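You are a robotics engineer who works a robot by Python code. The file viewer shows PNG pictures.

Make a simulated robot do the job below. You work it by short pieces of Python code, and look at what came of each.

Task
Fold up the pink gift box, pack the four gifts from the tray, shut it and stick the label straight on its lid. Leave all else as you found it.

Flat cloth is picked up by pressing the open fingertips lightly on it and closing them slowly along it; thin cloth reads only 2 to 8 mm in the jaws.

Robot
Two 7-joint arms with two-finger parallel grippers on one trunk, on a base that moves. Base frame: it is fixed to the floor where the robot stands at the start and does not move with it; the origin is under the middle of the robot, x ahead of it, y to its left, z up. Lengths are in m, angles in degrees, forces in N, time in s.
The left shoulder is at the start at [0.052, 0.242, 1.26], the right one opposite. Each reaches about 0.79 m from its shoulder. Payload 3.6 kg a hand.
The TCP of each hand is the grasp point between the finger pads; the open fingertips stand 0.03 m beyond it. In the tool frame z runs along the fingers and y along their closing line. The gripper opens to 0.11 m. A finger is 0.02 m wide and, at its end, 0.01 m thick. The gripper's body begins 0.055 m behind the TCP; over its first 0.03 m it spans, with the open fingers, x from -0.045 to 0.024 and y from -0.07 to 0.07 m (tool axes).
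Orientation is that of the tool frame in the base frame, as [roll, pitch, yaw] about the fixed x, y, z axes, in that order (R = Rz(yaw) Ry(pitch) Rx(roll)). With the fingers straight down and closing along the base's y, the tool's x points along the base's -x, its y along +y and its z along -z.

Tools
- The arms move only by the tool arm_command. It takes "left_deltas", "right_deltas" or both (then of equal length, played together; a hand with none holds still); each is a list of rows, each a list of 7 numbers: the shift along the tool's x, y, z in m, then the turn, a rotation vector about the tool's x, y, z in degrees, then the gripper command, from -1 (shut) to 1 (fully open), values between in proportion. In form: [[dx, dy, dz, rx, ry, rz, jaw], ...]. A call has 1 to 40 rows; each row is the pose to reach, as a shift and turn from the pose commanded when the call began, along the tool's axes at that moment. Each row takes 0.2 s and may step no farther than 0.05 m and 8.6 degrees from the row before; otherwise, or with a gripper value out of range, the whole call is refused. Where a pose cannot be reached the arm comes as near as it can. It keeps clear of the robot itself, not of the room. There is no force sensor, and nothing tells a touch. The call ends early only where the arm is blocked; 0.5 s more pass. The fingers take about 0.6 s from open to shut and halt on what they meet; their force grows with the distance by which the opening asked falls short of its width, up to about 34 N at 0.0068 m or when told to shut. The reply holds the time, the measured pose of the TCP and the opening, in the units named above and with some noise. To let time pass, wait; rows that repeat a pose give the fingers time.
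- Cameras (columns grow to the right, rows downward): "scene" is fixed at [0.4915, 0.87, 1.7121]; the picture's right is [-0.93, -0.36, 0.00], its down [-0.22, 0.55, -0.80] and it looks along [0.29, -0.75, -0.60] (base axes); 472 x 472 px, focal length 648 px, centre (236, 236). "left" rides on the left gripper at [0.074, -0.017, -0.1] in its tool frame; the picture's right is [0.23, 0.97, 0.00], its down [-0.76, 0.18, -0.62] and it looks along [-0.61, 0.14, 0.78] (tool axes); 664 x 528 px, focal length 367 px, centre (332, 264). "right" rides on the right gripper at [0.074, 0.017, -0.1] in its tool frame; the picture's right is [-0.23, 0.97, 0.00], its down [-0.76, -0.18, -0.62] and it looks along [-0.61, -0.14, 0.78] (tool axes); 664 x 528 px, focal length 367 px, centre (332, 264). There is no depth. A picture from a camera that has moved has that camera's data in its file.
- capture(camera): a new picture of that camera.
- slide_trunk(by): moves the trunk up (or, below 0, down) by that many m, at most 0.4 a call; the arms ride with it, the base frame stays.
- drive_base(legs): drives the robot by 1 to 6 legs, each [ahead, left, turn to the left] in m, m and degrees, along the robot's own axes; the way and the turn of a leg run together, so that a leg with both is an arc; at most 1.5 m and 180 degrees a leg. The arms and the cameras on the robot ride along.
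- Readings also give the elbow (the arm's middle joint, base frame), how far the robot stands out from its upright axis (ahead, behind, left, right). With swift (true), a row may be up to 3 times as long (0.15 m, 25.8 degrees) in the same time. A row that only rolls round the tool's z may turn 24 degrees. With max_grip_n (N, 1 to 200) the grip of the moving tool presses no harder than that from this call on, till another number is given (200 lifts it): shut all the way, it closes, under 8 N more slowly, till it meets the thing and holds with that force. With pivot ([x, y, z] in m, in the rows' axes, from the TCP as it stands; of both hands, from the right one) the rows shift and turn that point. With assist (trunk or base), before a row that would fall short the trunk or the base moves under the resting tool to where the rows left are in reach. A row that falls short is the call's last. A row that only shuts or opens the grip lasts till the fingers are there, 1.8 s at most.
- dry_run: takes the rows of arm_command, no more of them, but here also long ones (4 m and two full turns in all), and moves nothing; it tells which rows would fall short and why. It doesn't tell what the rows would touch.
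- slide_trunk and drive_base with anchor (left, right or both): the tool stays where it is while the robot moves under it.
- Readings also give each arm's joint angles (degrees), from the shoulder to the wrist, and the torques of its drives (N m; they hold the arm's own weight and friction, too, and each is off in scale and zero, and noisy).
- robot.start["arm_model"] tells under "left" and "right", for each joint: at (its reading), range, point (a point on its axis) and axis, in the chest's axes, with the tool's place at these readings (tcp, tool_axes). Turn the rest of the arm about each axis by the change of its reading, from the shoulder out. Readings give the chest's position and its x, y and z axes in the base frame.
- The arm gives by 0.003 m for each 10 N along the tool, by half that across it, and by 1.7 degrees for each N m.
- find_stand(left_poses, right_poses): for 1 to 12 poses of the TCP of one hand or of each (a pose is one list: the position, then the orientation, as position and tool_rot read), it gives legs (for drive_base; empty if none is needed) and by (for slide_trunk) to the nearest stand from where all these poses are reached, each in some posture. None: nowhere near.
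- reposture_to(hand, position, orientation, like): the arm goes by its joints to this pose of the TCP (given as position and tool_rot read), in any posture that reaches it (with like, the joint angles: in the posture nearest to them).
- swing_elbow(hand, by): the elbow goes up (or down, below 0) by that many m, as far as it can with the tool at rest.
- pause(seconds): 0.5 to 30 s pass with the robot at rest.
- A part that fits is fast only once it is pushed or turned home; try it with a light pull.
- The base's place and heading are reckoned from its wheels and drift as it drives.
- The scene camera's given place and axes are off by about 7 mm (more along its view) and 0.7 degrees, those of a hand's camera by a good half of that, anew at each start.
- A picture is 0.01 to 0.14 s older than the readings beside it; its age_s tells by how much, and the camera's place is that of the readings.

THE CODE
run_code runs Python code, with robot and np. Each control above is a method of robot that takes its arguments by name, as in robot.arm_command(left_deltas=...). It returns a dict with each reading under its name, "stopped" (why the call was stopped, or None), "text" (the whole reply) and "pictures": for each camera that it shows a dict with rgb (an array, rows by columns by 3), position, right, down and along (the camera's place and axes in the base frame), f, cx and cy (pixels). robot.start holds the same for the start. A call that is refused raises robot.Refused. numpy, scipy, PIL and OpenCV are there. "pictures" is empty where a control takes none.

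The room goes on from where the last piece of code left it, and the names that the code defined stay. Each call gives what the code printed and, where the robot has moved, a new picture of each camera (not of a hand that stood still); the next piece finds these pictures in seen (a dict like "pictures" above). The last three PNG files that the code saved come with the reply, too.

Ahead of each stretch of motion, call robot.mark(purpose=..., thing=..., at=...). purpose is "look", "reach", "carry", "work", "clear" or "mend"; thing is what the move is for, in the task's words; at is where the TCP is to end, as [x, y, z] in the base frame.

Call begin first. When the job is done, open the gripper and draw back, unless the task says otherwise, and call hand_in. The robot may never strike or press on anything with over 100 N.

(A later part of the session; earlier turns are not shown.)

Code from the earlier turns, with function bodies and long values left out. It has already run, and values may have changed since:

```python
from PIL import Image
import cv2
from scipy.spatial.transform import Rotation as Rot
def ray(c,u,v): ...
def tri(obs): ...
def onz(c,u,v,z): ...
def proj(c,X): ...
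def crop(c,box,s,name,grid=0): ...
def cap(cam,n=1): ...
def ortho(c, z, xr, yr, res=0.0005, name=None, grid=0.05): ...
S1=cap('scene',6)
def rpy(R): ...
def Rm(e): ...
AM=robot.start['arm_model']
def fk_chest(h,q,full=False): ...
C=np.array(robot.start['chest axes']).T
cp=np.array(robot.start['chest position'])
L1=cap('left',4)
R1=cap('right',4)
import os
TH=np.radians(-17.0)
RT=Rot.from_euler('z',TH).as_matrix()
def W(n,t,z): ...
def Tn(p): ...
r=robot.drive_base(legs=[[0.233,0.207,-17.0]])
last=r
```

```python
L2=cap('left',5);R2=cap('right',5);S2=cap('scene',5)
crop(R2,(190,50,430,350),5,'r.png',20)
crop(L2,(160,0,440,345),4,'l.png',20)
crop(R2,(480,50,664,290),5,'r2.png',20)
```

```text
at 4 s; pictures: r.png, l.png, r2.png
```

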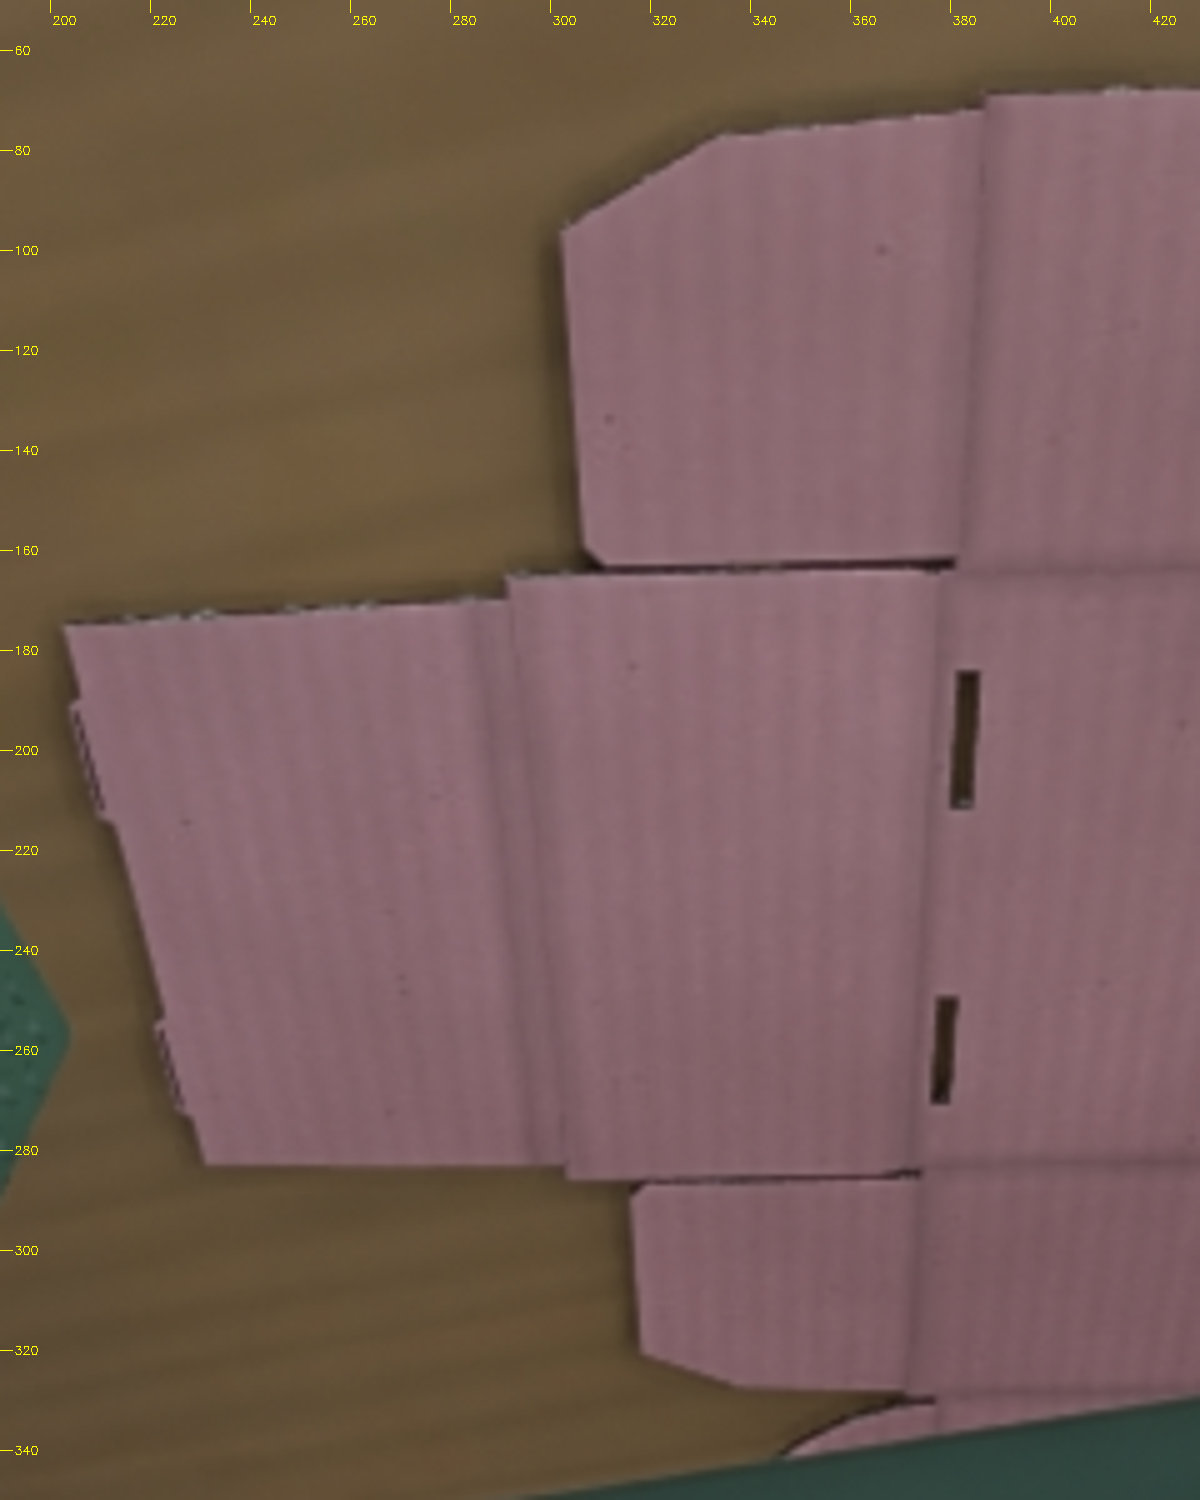

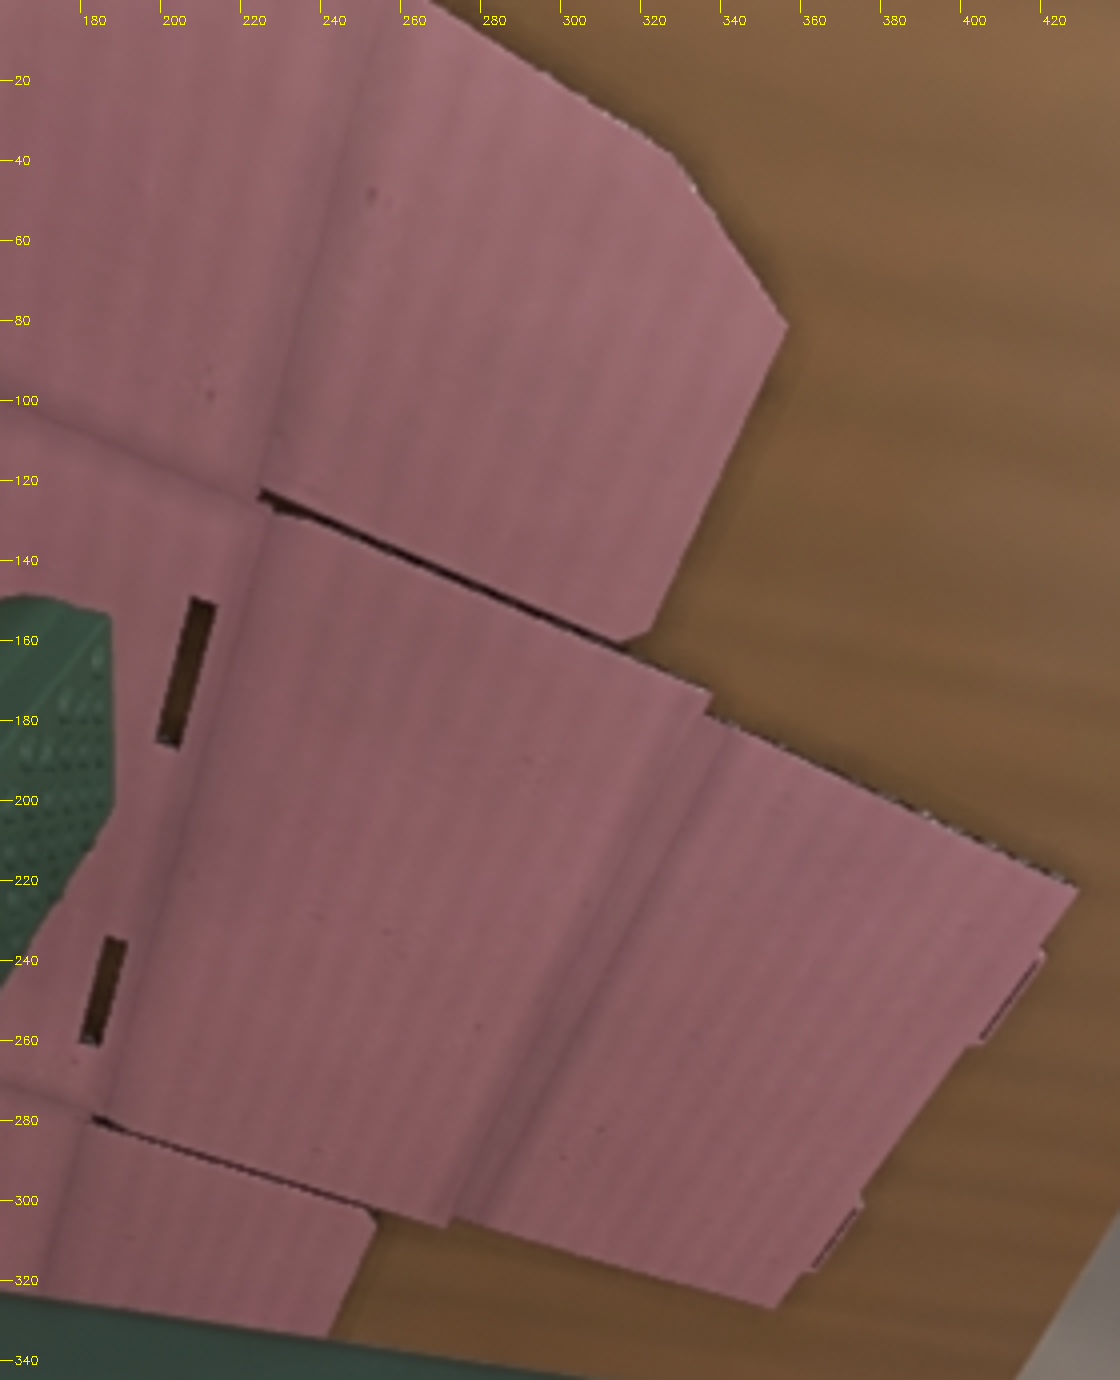

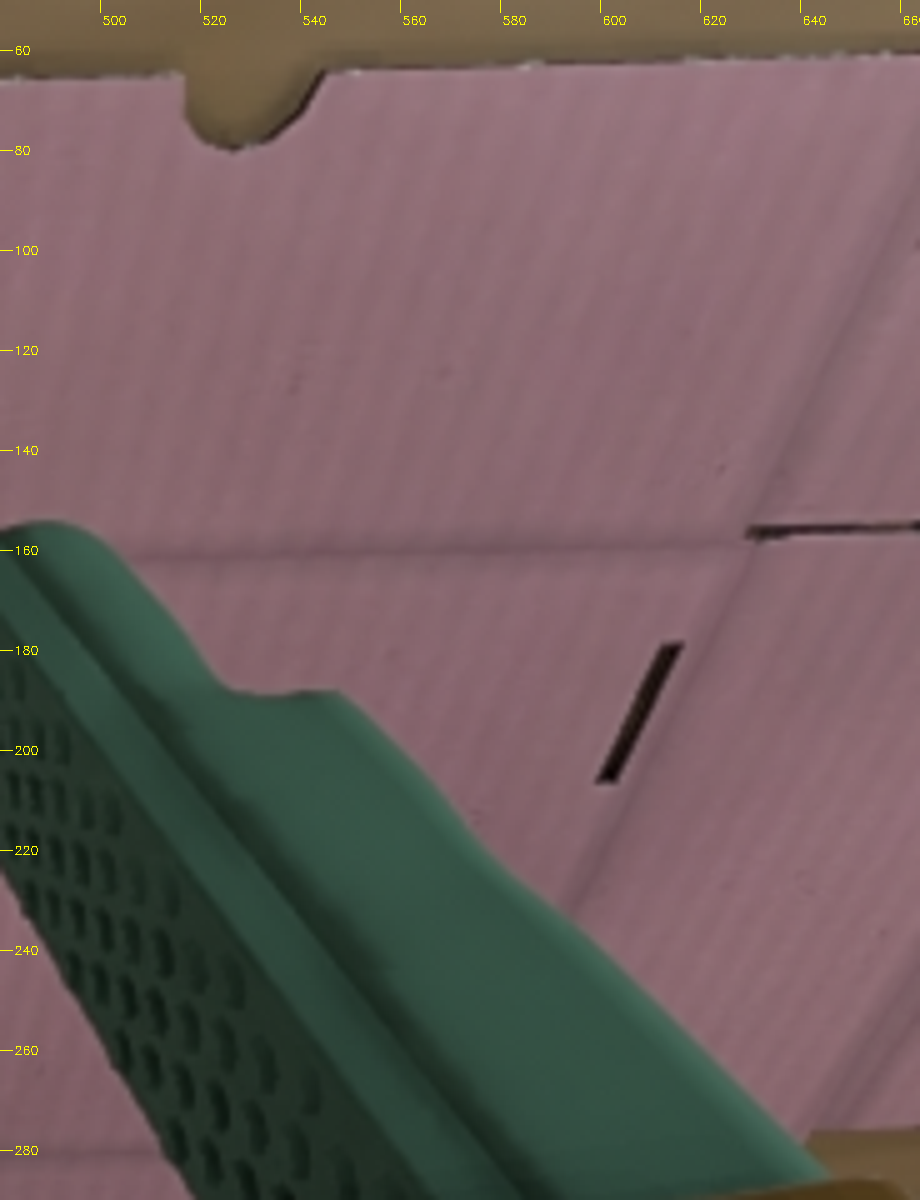

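```python
print(tri([(L2,210.7,150),(R2,614.5,178.5)]))
print(tri([(L2,201.6,186.5),(R2,601.3,206.5)]))
print(tri([(L2,225,123.5),(R2,630,156.3)]))
print('right old/new')
print(tri([(R1,313.4,294.5),(R2,202.6,175.2)]))
print(tri([(R1,411,269),(R2,302.4,96.4)]))
print(tri([(R1,444,315),(R2,381,162.5)]))
print(tri([(R1,381.5,303),(R2,291.2,165)]))
print(tri([(R1,474,269),(R2,387,69.2)]))
print('notch',tri([(L1,163,278.5),(R2,516.6,65.6)]),tri([(L1,187,290.8),(R2,545,64.2)]))
def orthoF(c,O,Rb,z,ar,br,res=0.0005,name=None,grid=0.05):
    As=np.arange(ar[1],ar[0],-res);Bs=np.arange(br[1],br[0],-res)
    A,B=np.meshgrid(As,Bs,indexing='ij')
    X=np.stack([A,B,np.full_like(A,z)],-1)@Rb.T+O
    uv=proj(c,X)
    a=cv2.remap(c['rgb'],(uv[...,0]-0.5).astype(np.float32),(uv[...,1]-0.5).astype(np.float32),cv2.INTER_CUBIC)
    a[((X-c['position'])@c['along'])<0]=0
    if grid:
        for x in np.arange(np.ceil(ar[0]/grid)*grid,ar[1],grid):
            r=int(round((ar[1]-x)/res));cv2.putText(a,'%.2f'%x,(2,r-2),0,0.45,(255,255,0),1)
            for y in np.arange(np.ceil(br[0]/grid)*grid,br[1],grid):
                cc=int(round((br[1]-y)/res));cv2.drawMarker(a,(cc,r),(255,255,0),cv2.MARKER_CROSS,7,1)
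        for y in np.arange(np.ceil(br[0]/grid)*grid,br[1],grid):
            cc=int(round((br[1]-y)/res));cv2.putText(a,'%.2f'%y,(cc+2,12),0,0.45,(255,255,0),1)
    if name: Image.fromarray(a).save(name)
    return a
def Rz(d): return Rot.from_euler('z',d,degrees=True).as_matrix()
def Ry(d): return Rot.from_euler('y',d,degrees=True).as_matrix()
def Rx(d): return Rot.from_euler('x',d,degrees=True).as_matrix()
O=np.array([0.789,0.011,0.865])
orthoF(R2,O,Rz(-27.3),0,(-0.2,0.2),(-0.32,0.32),0.0005,'r.png')
orthoF(L2,O,Rz(-27.3),0,(-0.2,0.2),(-0.32,0.32),0.0005,'l.png')
orthoF(S1,O,Rz(-27.3),0,(-0.2,0.4),(-0.32,0.32),0.0005,'s.png');
```

```text
(array([0.79227374, 0.13349424, 0.86415206]), [0.0005, 0.0005])
(array([0.81904318, 0.12001877, 0.86433712]), [0.0002, 0.0002])
(array([0.77515722, 0.14730026, 0.8639184 ]), [0.0007, 0.0007])
right old/new
(array([ 0.60408045, -0.20342985,  0.86202424]), [0.0001, 0.0001])
(array([ 0.59070339, -0.0856393 ,  0.86197704]), [0.0007, 0.0007])
(array([ 0.67337816, -0.05254501,  0.86331107]), [0.0009, 0.0009])
(array([ 0.63601022, -0.12577777,  0.86221271]), [0.0007, 0.0007])
(array([ 0.60545965, -0.01688645,  0.86357714]), [0.0007, 0.0007])
notch (array([0.6506343 , 0.07225878, 0.86708272]), [0.0003, 0.0003]) (array([0.66105505, 0.09235114, 0.86636283]), [0.001, 0.001])
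at 4 s; pictures: r.png, l.png, s.png
```

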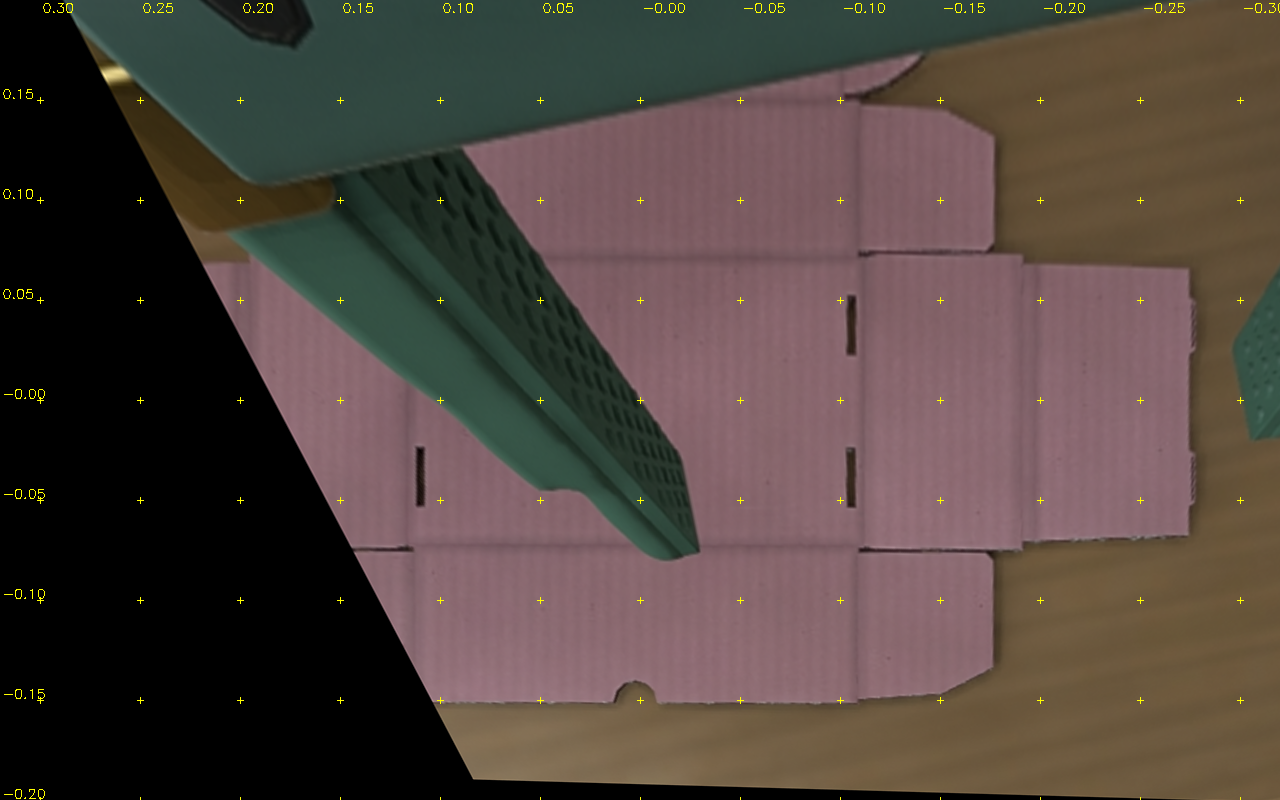

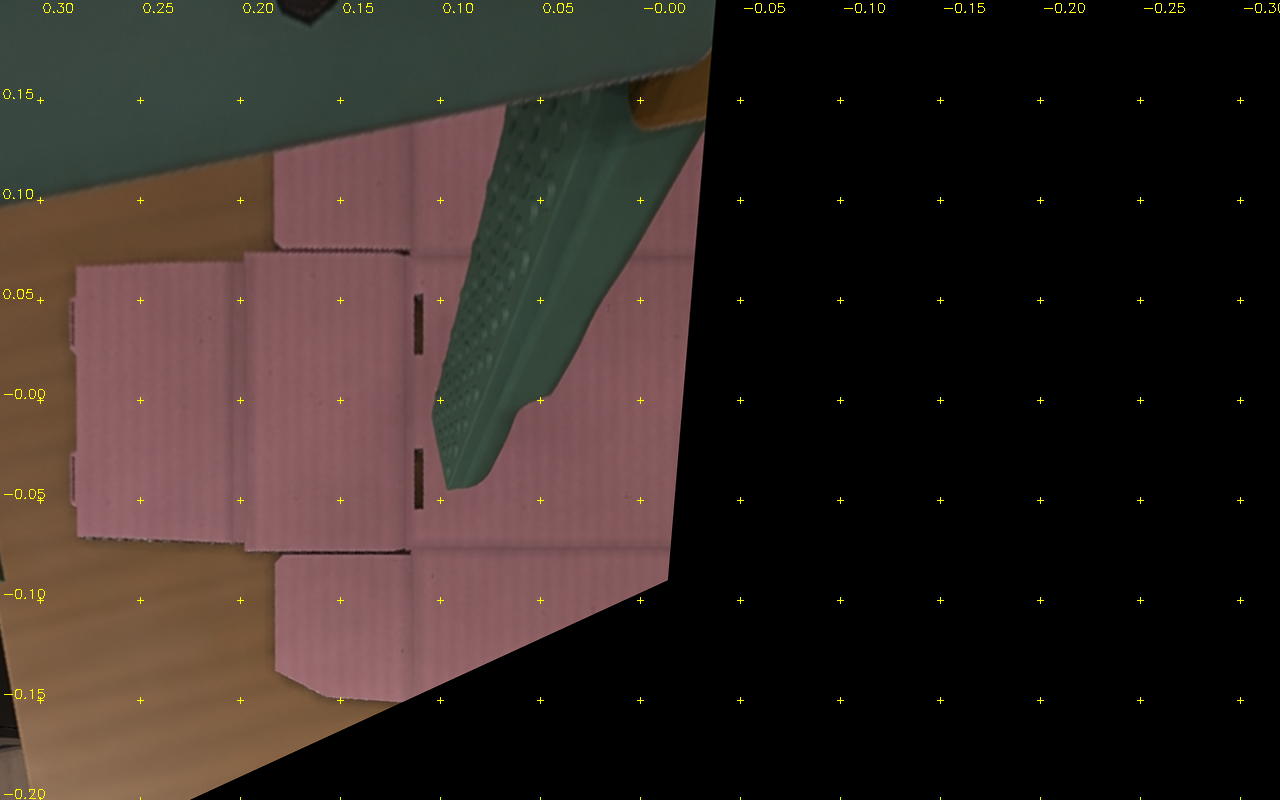

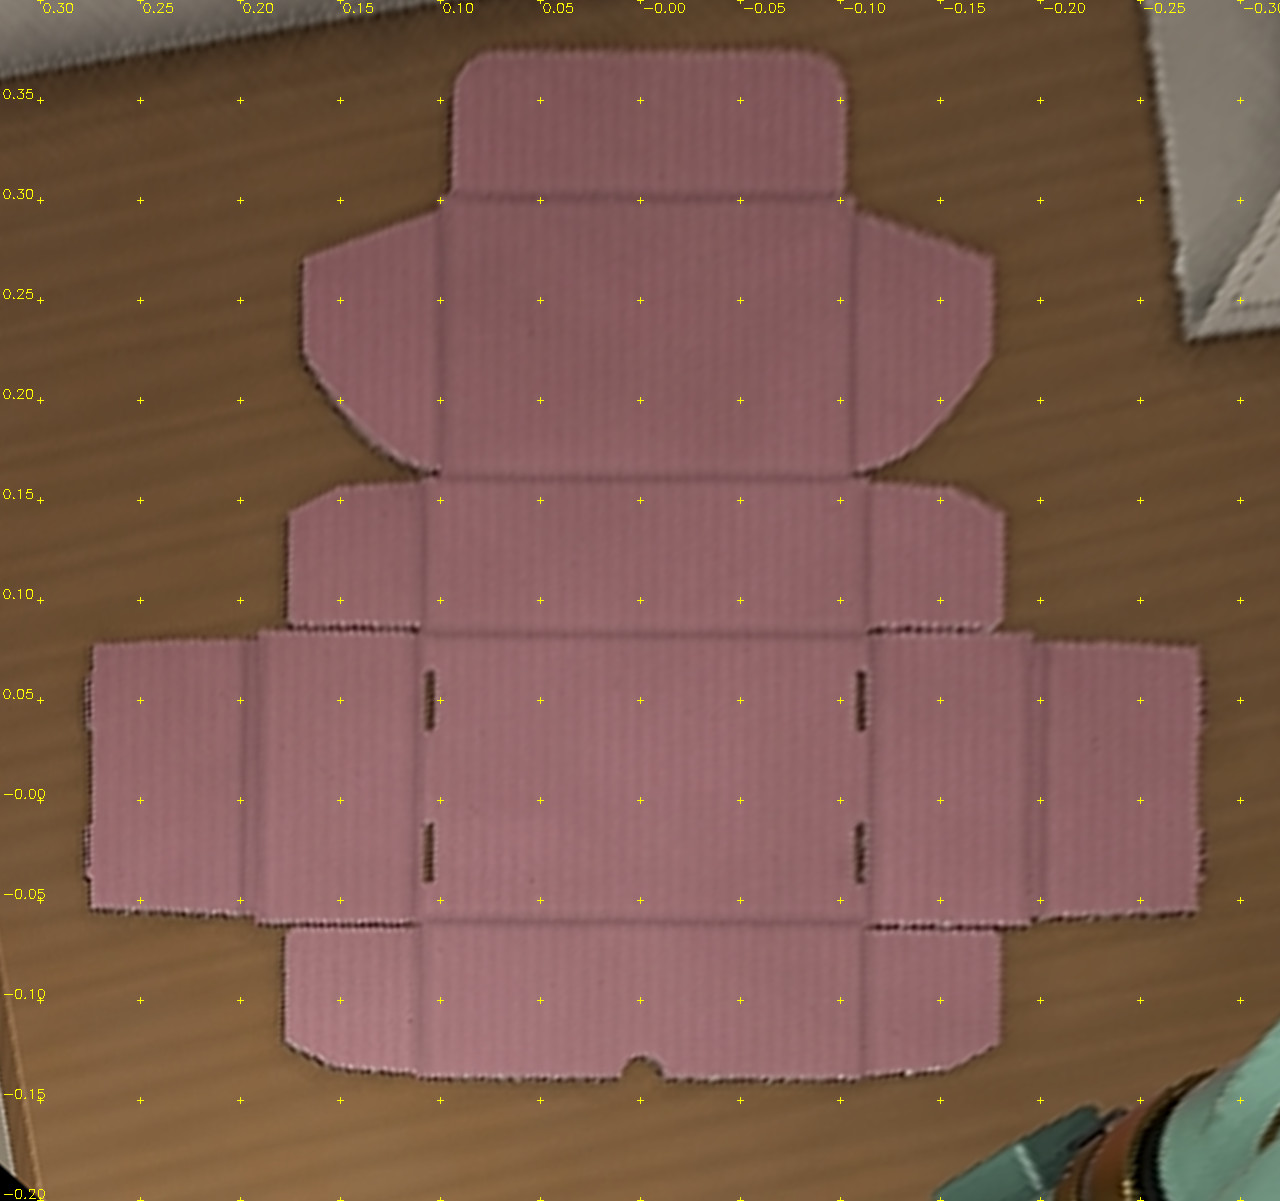

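```python
from scipy.optimize import least_squares
BOX={'O':O+Rz(-27.3)@np.array([-0.001,0.0025,0])+np.array([0,0,-0.002]),'yaw':-27.3}  # mid-plane of the base
A0=0.0725;B0=0.1135;HW=0.078
def B2W(p,box=None):
    box=box or BOX
    return np.asarray(p,float)@Rz(box['yaw']).T+box['O']
def W2B(p,box=None):
    box=box or BOX
    return (np.asarray(p,float)-box['O'])@Rz(box['yaw'])
def hinge(pt,ax,deg):
    R=Rot.from_rotvec(np.array(ax,float)*np.radians(deg)).as_matrix();T=np.eye(4);T[:3,:3]=R;T[:3,3]=np.array(pt)-R@np.array(pt);return T
PAN={}
PAN['base']=(None,None,None,[(-A0,-B0),(-A0,B0),(A0,B0),(A0,-B0)])
PAN['F']=('base',(-A0,0,0),(0,1,0),[(-A0,-.111),(-.1505,-.111),(-.1505,-.0105),(-.140,0),(-.1505,.0105),(-.1505,.111),(-A0,.111)])
PAN['K']=('base',(A0,0,0),(0,-1,0),[(A0,-.111),(.150,-.111),(.150,.111),(A0,.111)])
PAN['lid']=('K',(.150,0,0),(0,-1,0),[(.150,-.103),(.290,-.103),(.290,.103),(.150,.103)])
PAN['tuck']=('lid',(.290,0,0),(0,-1,0),[(.290,-.0985),(.347,-.0985),(.359,-.093),(.364,-.081),(.364,.081),(.359,.093),(.347,.0985),(.290,.0985)])
for s,n in((1,'L'),(-1,'R')):
    PAN['eF'+n]=('F',(0,s*.111,0),(s,0,0),[(-.075,s*.111),(-.149,s*.111),(-.146,s*.153),(-.133,s*.179),(-.078,s*.179),(-.075,s*.175)])
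    PAN['eK'+n]=('K',(0,s*.111,0),(s,0,0),[(.075,s*.111),(.149,s*.111),(.146,s*.153),(.133,s*.179),(.078,s*.179),(.075,s*.175)])
    PAN['o'+n]=('base',(0,s*B0,0),(s,0,0),[(-.074,s*B0),(-.074,s*.194),(.074,s*.194),(.074,s*B0)])
    PAN['r'+n]=('o'+n,(0,s*.1935,0),(s,0,0),[(-.070,s*.1935),(-.070,s*.2005),(.070,s*.2005),(.070,s*.1935)])
    PAN['i'+n]=('r'+n,(0,s*.2005,0),(s,0,0),[(-.0695,s*.2005),(-.0675,s*.278),(.0675,s*.278),(.0695,s*.2005)])
    PAN['d'+n]=('lid',(0,s*.103,0),(s,0,0),[(.153,s*.103),(.157,s*.121),(.167,s*.138),(.21,s*.172),(.26,s*.172),(.284,s*.103)])
def panel_T(ang):
    T={'base':np.eye(4)}
    for k,(par,pt,ax,poly) in PAN.items():
        if par: T[k]=T[par]@hinge(pt,ax,ang.get(k,0))
    return T
def ppt(k,ab,ang,off=0.0):
    T=panel_T(ang)[k];return (T@np.array([ab[0],ab[1],off,1]))[:3]
def panels(ang,box=None):
    T=panel_T(ang)
    return {k:B2W(np.array([(T[k]@np.array([a,b,0,1]))[:3] for a,b in PAN[k][3]]),box) for k in PAN}
SLOTS=[[(sa*.023,sb*.1058),(sa*.053,sb*.1058),(sa*.053,sb*.1098),(sa*.023,sb*.1098)] for sa in(1,-1) for sb in (1,-1)]
def overlay(c,ang,name,box=None,s=2,roi=None,extra=[],only=None):
    h,w=c['rgb'].shape[:2];roi=roi or (0,0,w,h)
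    a=np.array(Image.fromarray(c['rgb']).crop(roi).resize(((roi[2]-roi[0])*s,(roi[3]-roi[1])*s),Image.BICUBIC))
    def line(p,q,col):
        zp=(p-c['position'])@c['along'];zq=(q-c['position'])@c['along']
        if zp<0.01 and zq<0.01:return
        if zp<0.01:p=p+(q-p)*(0.01-zp)/(zq-zp)
        elif zq<0.01:q=q+(p-q)*(0.01-zq)/(zp-zq)
        u=(proj(c,np.array([p,q]))-np.array(roi[:2]))*s-0.5
        u=np.clip(u,-1e5,1e5)
        cv2.line(a,tuple((u[0]*16).astype(int)),tuple((u[1]*16).astype(int)),col,1,cv2.LINE_AA,4)
    polys=[] if ang is None else [v for k,v in panels(ang,box).items() if only is None or k in only]+[B2W([(x,y,0) for x,y in sl],box) for sl in SLOTS]
    for P_ in polys:
        for i in range(len(P_)): line(P_[i],P_[(i+1)%len(P_)],(0,255,255))
    for P_ in extra:
        P_=np.array(P_)
        for i in range(len(P_)): line(P_[i],P_[(i+1)%len(P_)],(255,255,0))
    if name:Image.fromarray(a).save(name)
    return a
# scene camera correction from ortho picks (frame O,-27.3, pixel in s.png)
def opx(cc,r): return O+Rz(-27.3)@np.array([0.4-r*0.0005,0.32-cc*0.0005,0])
picks=[((92,645),(.0675,.278)),((90,908),(-.0675,.278)),((1199,648),(.0675,-.278)),((1198,912),(-.0675,-.278)),((430,701),(.038,.1078)),((429,853),(-.038,.1078)),((861,701),(.038,-.1078)),((860,853),(-.038,-.1078)),((641,1056),(-.140,0)),((286,1040),(-.133,.179)),((1000,1043),(-.133,-.179)),((288,514),(.133,.179)),((1004,513),(.133,-.179))]
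uv=np.array([proj(S1,opx(*p)) for p,_ in picks]);X=B2W([(a,b,0.001) for _,(a,b) in picks])
def adj(c,x):
    c=dict(c);R=Rot.from_rotvec(x[3:6]).as_matrix();c['position']=c['position']+x[:3]
    for k in('right','down','along'):c[k]=R@c[k]
    return c
sol=least_squares(lambda x:np.r_[(proj(adj(S1,x),X)-uv).ravel()/0.4,x[:3]/0.008,x[3:]/0.012],np.zeros(6))
SX=sol.x;print(SX,np.abs(sol.fun[:-6]).max()*0.4)
overlay(adj(S1,SX),{},'s.png',s=4,roi=(90,190,390,420))
overlay(R2,{},'r.png');overlay(L2,{},'l.png')
rs=[robot.capture(camera='left') for i in range(6)]
print(rs[0].keys()); print(rs[0]['text'])
```

```text
[-0.01822515  0.0099085   0.0076741   0.00424318 -0.00226806  0.00629034] 0.5095921651433599
dict_keys(['stopped', 'text', 'taken', 'pictures'])
taken
at 4 s; pictures: s.png, r.png, l.png
```

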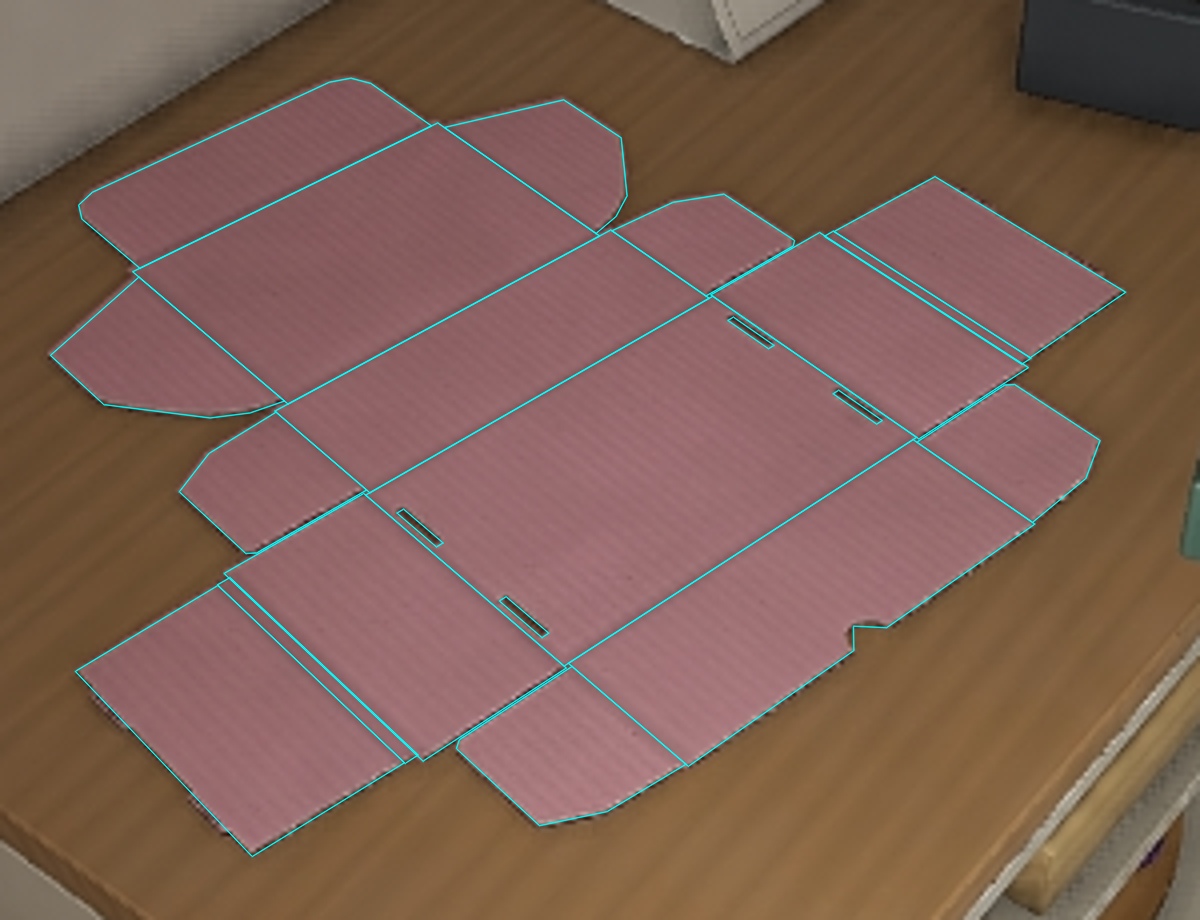

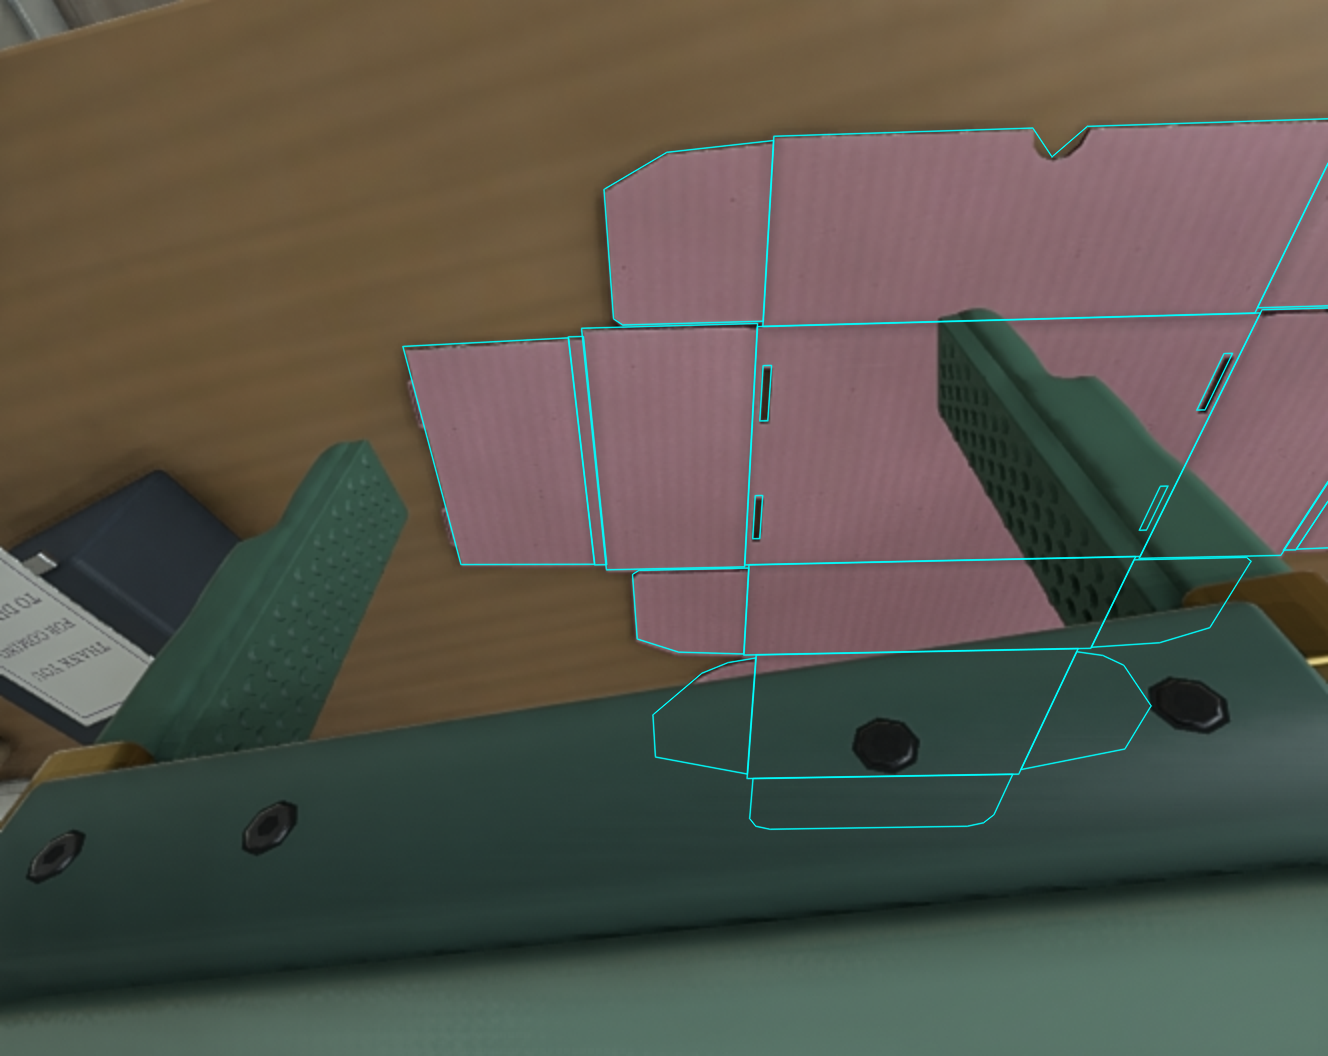

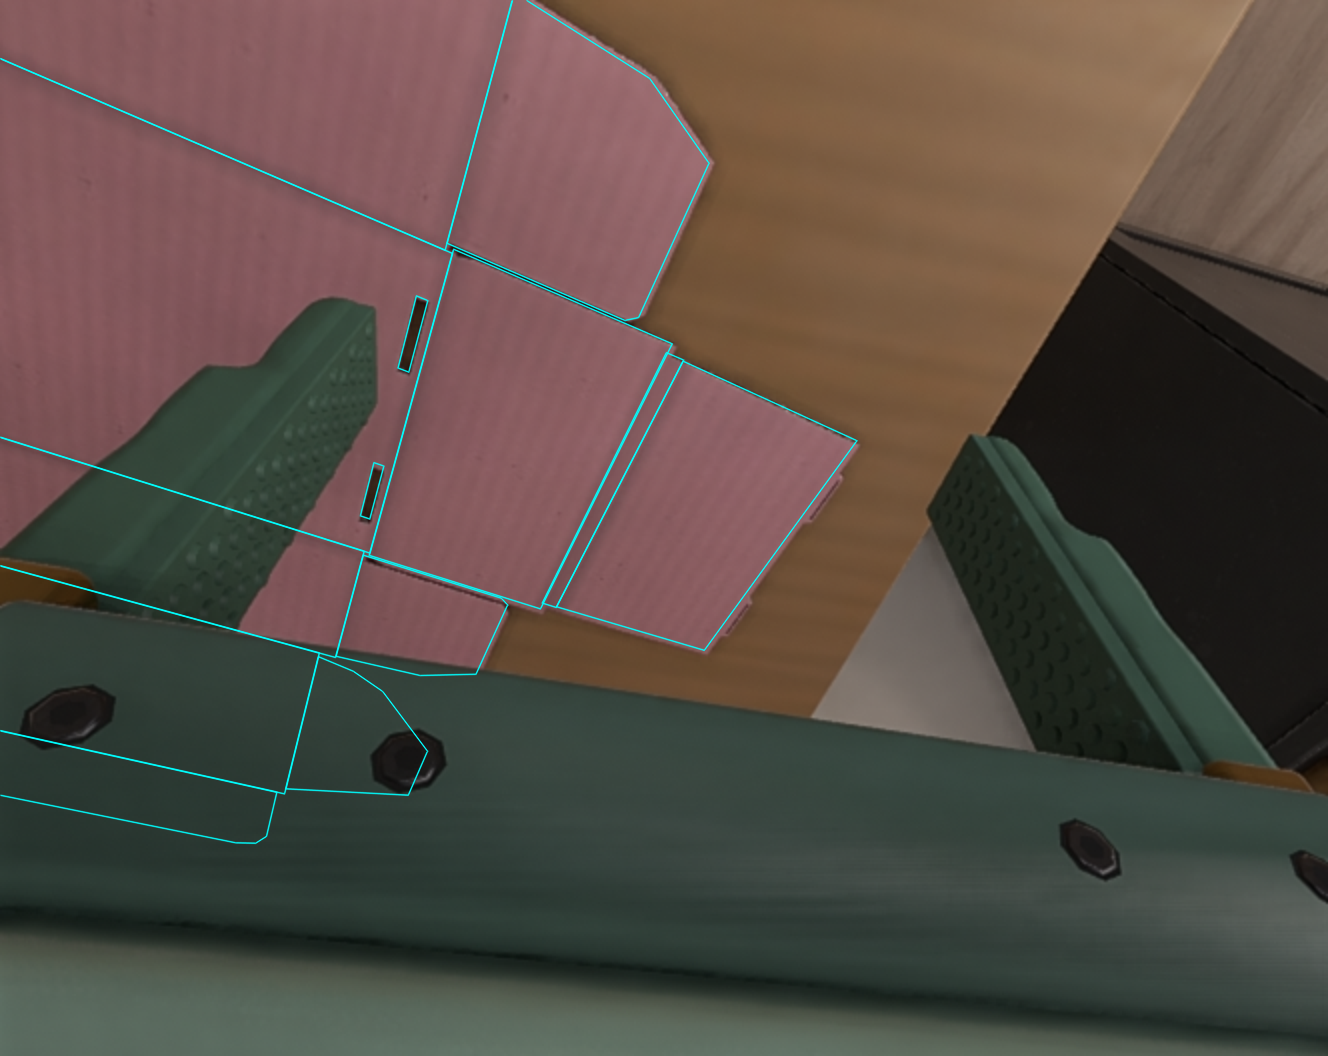

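```python
def boxedges(lo,hi):
    c=lambda i,j,k:[(lo,hi)[i][0],(lo,hi)[j][1],(lo,hi)[k][2]]
    return [[c(0,0,0),c(1,0,0),c(1,1,0),c(0,1,0)],[c(0,0,1),c(1,0,1),c(1,1,1),c(0,1,1)],[c(0,0,0),c(0,0,1),c(0,1,1),c(0,1,0)],[c(1,0,0),c(1,0,1),c(1,1,1),c(1,1,0)]]
def gboxes(w,h):
    s=-1 if h=='left' else 1
    return [((-.01,w/2,0.008),(.01,w/2+.01,.03)),((-.01,-w/2-.01,0.008),(.01,-w/2,.03)),
            ((-.012,w/2,-.045),(.012,w/2+.016,.008)),((-.012,-w/2-.016,-.045),(.012,-w/2,.008)),
            ((-.014,w/2-.003,-.056),(.014,w/2+.02,-.045)),((-.014,-w/2-.02,-.056),(.014,-w/2+.003,-.045)),
            ((-.024,-.07,-.1),(.024,.07,-.055)),((-.045,-.03,-.115),(-.024,.03,-.065)),((.055,s*.017-.018,-.125),(.098,s*.017+.018,-.088)),((-.04,-.04,-.19),(.04,.04,-.1))]
def gedges(p,R,w,h,n=10):
    return [np.array(e)@R.T+p for lo,hi in gboxes(w,h)[:n] for e in boxedges(lo,hi)]
pl=np.array(last['left_position']);Rl=Rm(last['left_tool_rot']);pr=np.array(last['right_position']);Rr=Rm(last['right_tool_rot'])
overlay(L2,None,'l.png',extra=gedges(pl,Rl,0.11,'left',6))
overlay(R2,None,'r.png',extra=gedges(pr,Rr,0.11,'right',6))
overlay(adj(S2,SX),None,'s.png',s=4,roi=(170,60,472,340),extra=gedges(pr,Rr,0.11,'right')+gedges(pl,Rl,0.11,'left'))
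for h,c,p,R in(('l',L2,pl,Rl),('r',R2,pr,Rr)): print(R.T@(c['position']-p),R.T@c['right'],R.T@c['down'],R.T@c['along'])
SC1=adj(S1,SX)
for nm,uvv in dict(disp_fl=(1172/3,667/3),disp_bl=(1033/3,637/3),card_fl=(820/3,616/3),card_fr=(1111/3,418/3),card_bl=(642/3,532/3),tray_c=(1115/3,455/3)).items():
    x=onz(SC1,*uvv,0.862);print(nm,x.round(3),Tn(x).round(3),W2B(x).round(3))
print(Tn(BOX['O']),Tn([0.2626,0.1686,0]))
print('label',tri([(SC1,1108/3,501/3),(R2,44,362)]),tri([(SC1,1085/3,550/3),(R2,78,330)]))
```

```text
[ 0.07220671 -0.01836908 -0.09959427] [ 0.22812926  0.97366836 -0.00279754] [-0.76269641  0.1769112  -0.62197951] [-0.6052112   0.1440154   0.78300732]
[ 0.07422523  0.01824866 -0.1007683 ] [-0.22712517  0.97383418  0.00139966] [-0.76301432 -0.17698928 -0.62180985] [-0.60530857 -0.14217346  0.78315305]
disp_fl [ 0.593 -0.365  0.862] [ 0.673 -0.176  0.862] [-0.001 -0.427 -0.001]
disp_bl [ 0.7   -0.366  0.862] [ 0.777 -0.145  0.862] [ 0.095 -0.378 -0.001]
card_fl [ 0.864 -0.333  0.862] [ 0.923 -0.066  0.862] [ 0.225 -0.274 -0.001]
card_fr [ 0.72  -0.739  0.862] [ 0.905 -0.496  0.862] [ 0.284 -0.7   -0.001]
card_bl [ 1.044 -0.398  0.862] [ 1.115 -0.075  0.862] [ 0.415 -0.249 -0.001]
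tray_c [ 0.702 -0.672  0.862] [ 0.868 -0.437  0.862] [ 0.237 -0.649 -0.001]
[0.75077148 0.24383914 0.863     ] [0.20183176 0.23800979 0.        ]
label (array([ 0.67191732, -0.46208576,  0.93611893]), [0.0006, 0.0006]) (array([ 0.68537708, -0.47155335,  0.87927076]), [0.0031, 0.0031])
at 4 s; pictures: l.png, r.png, s.png
```

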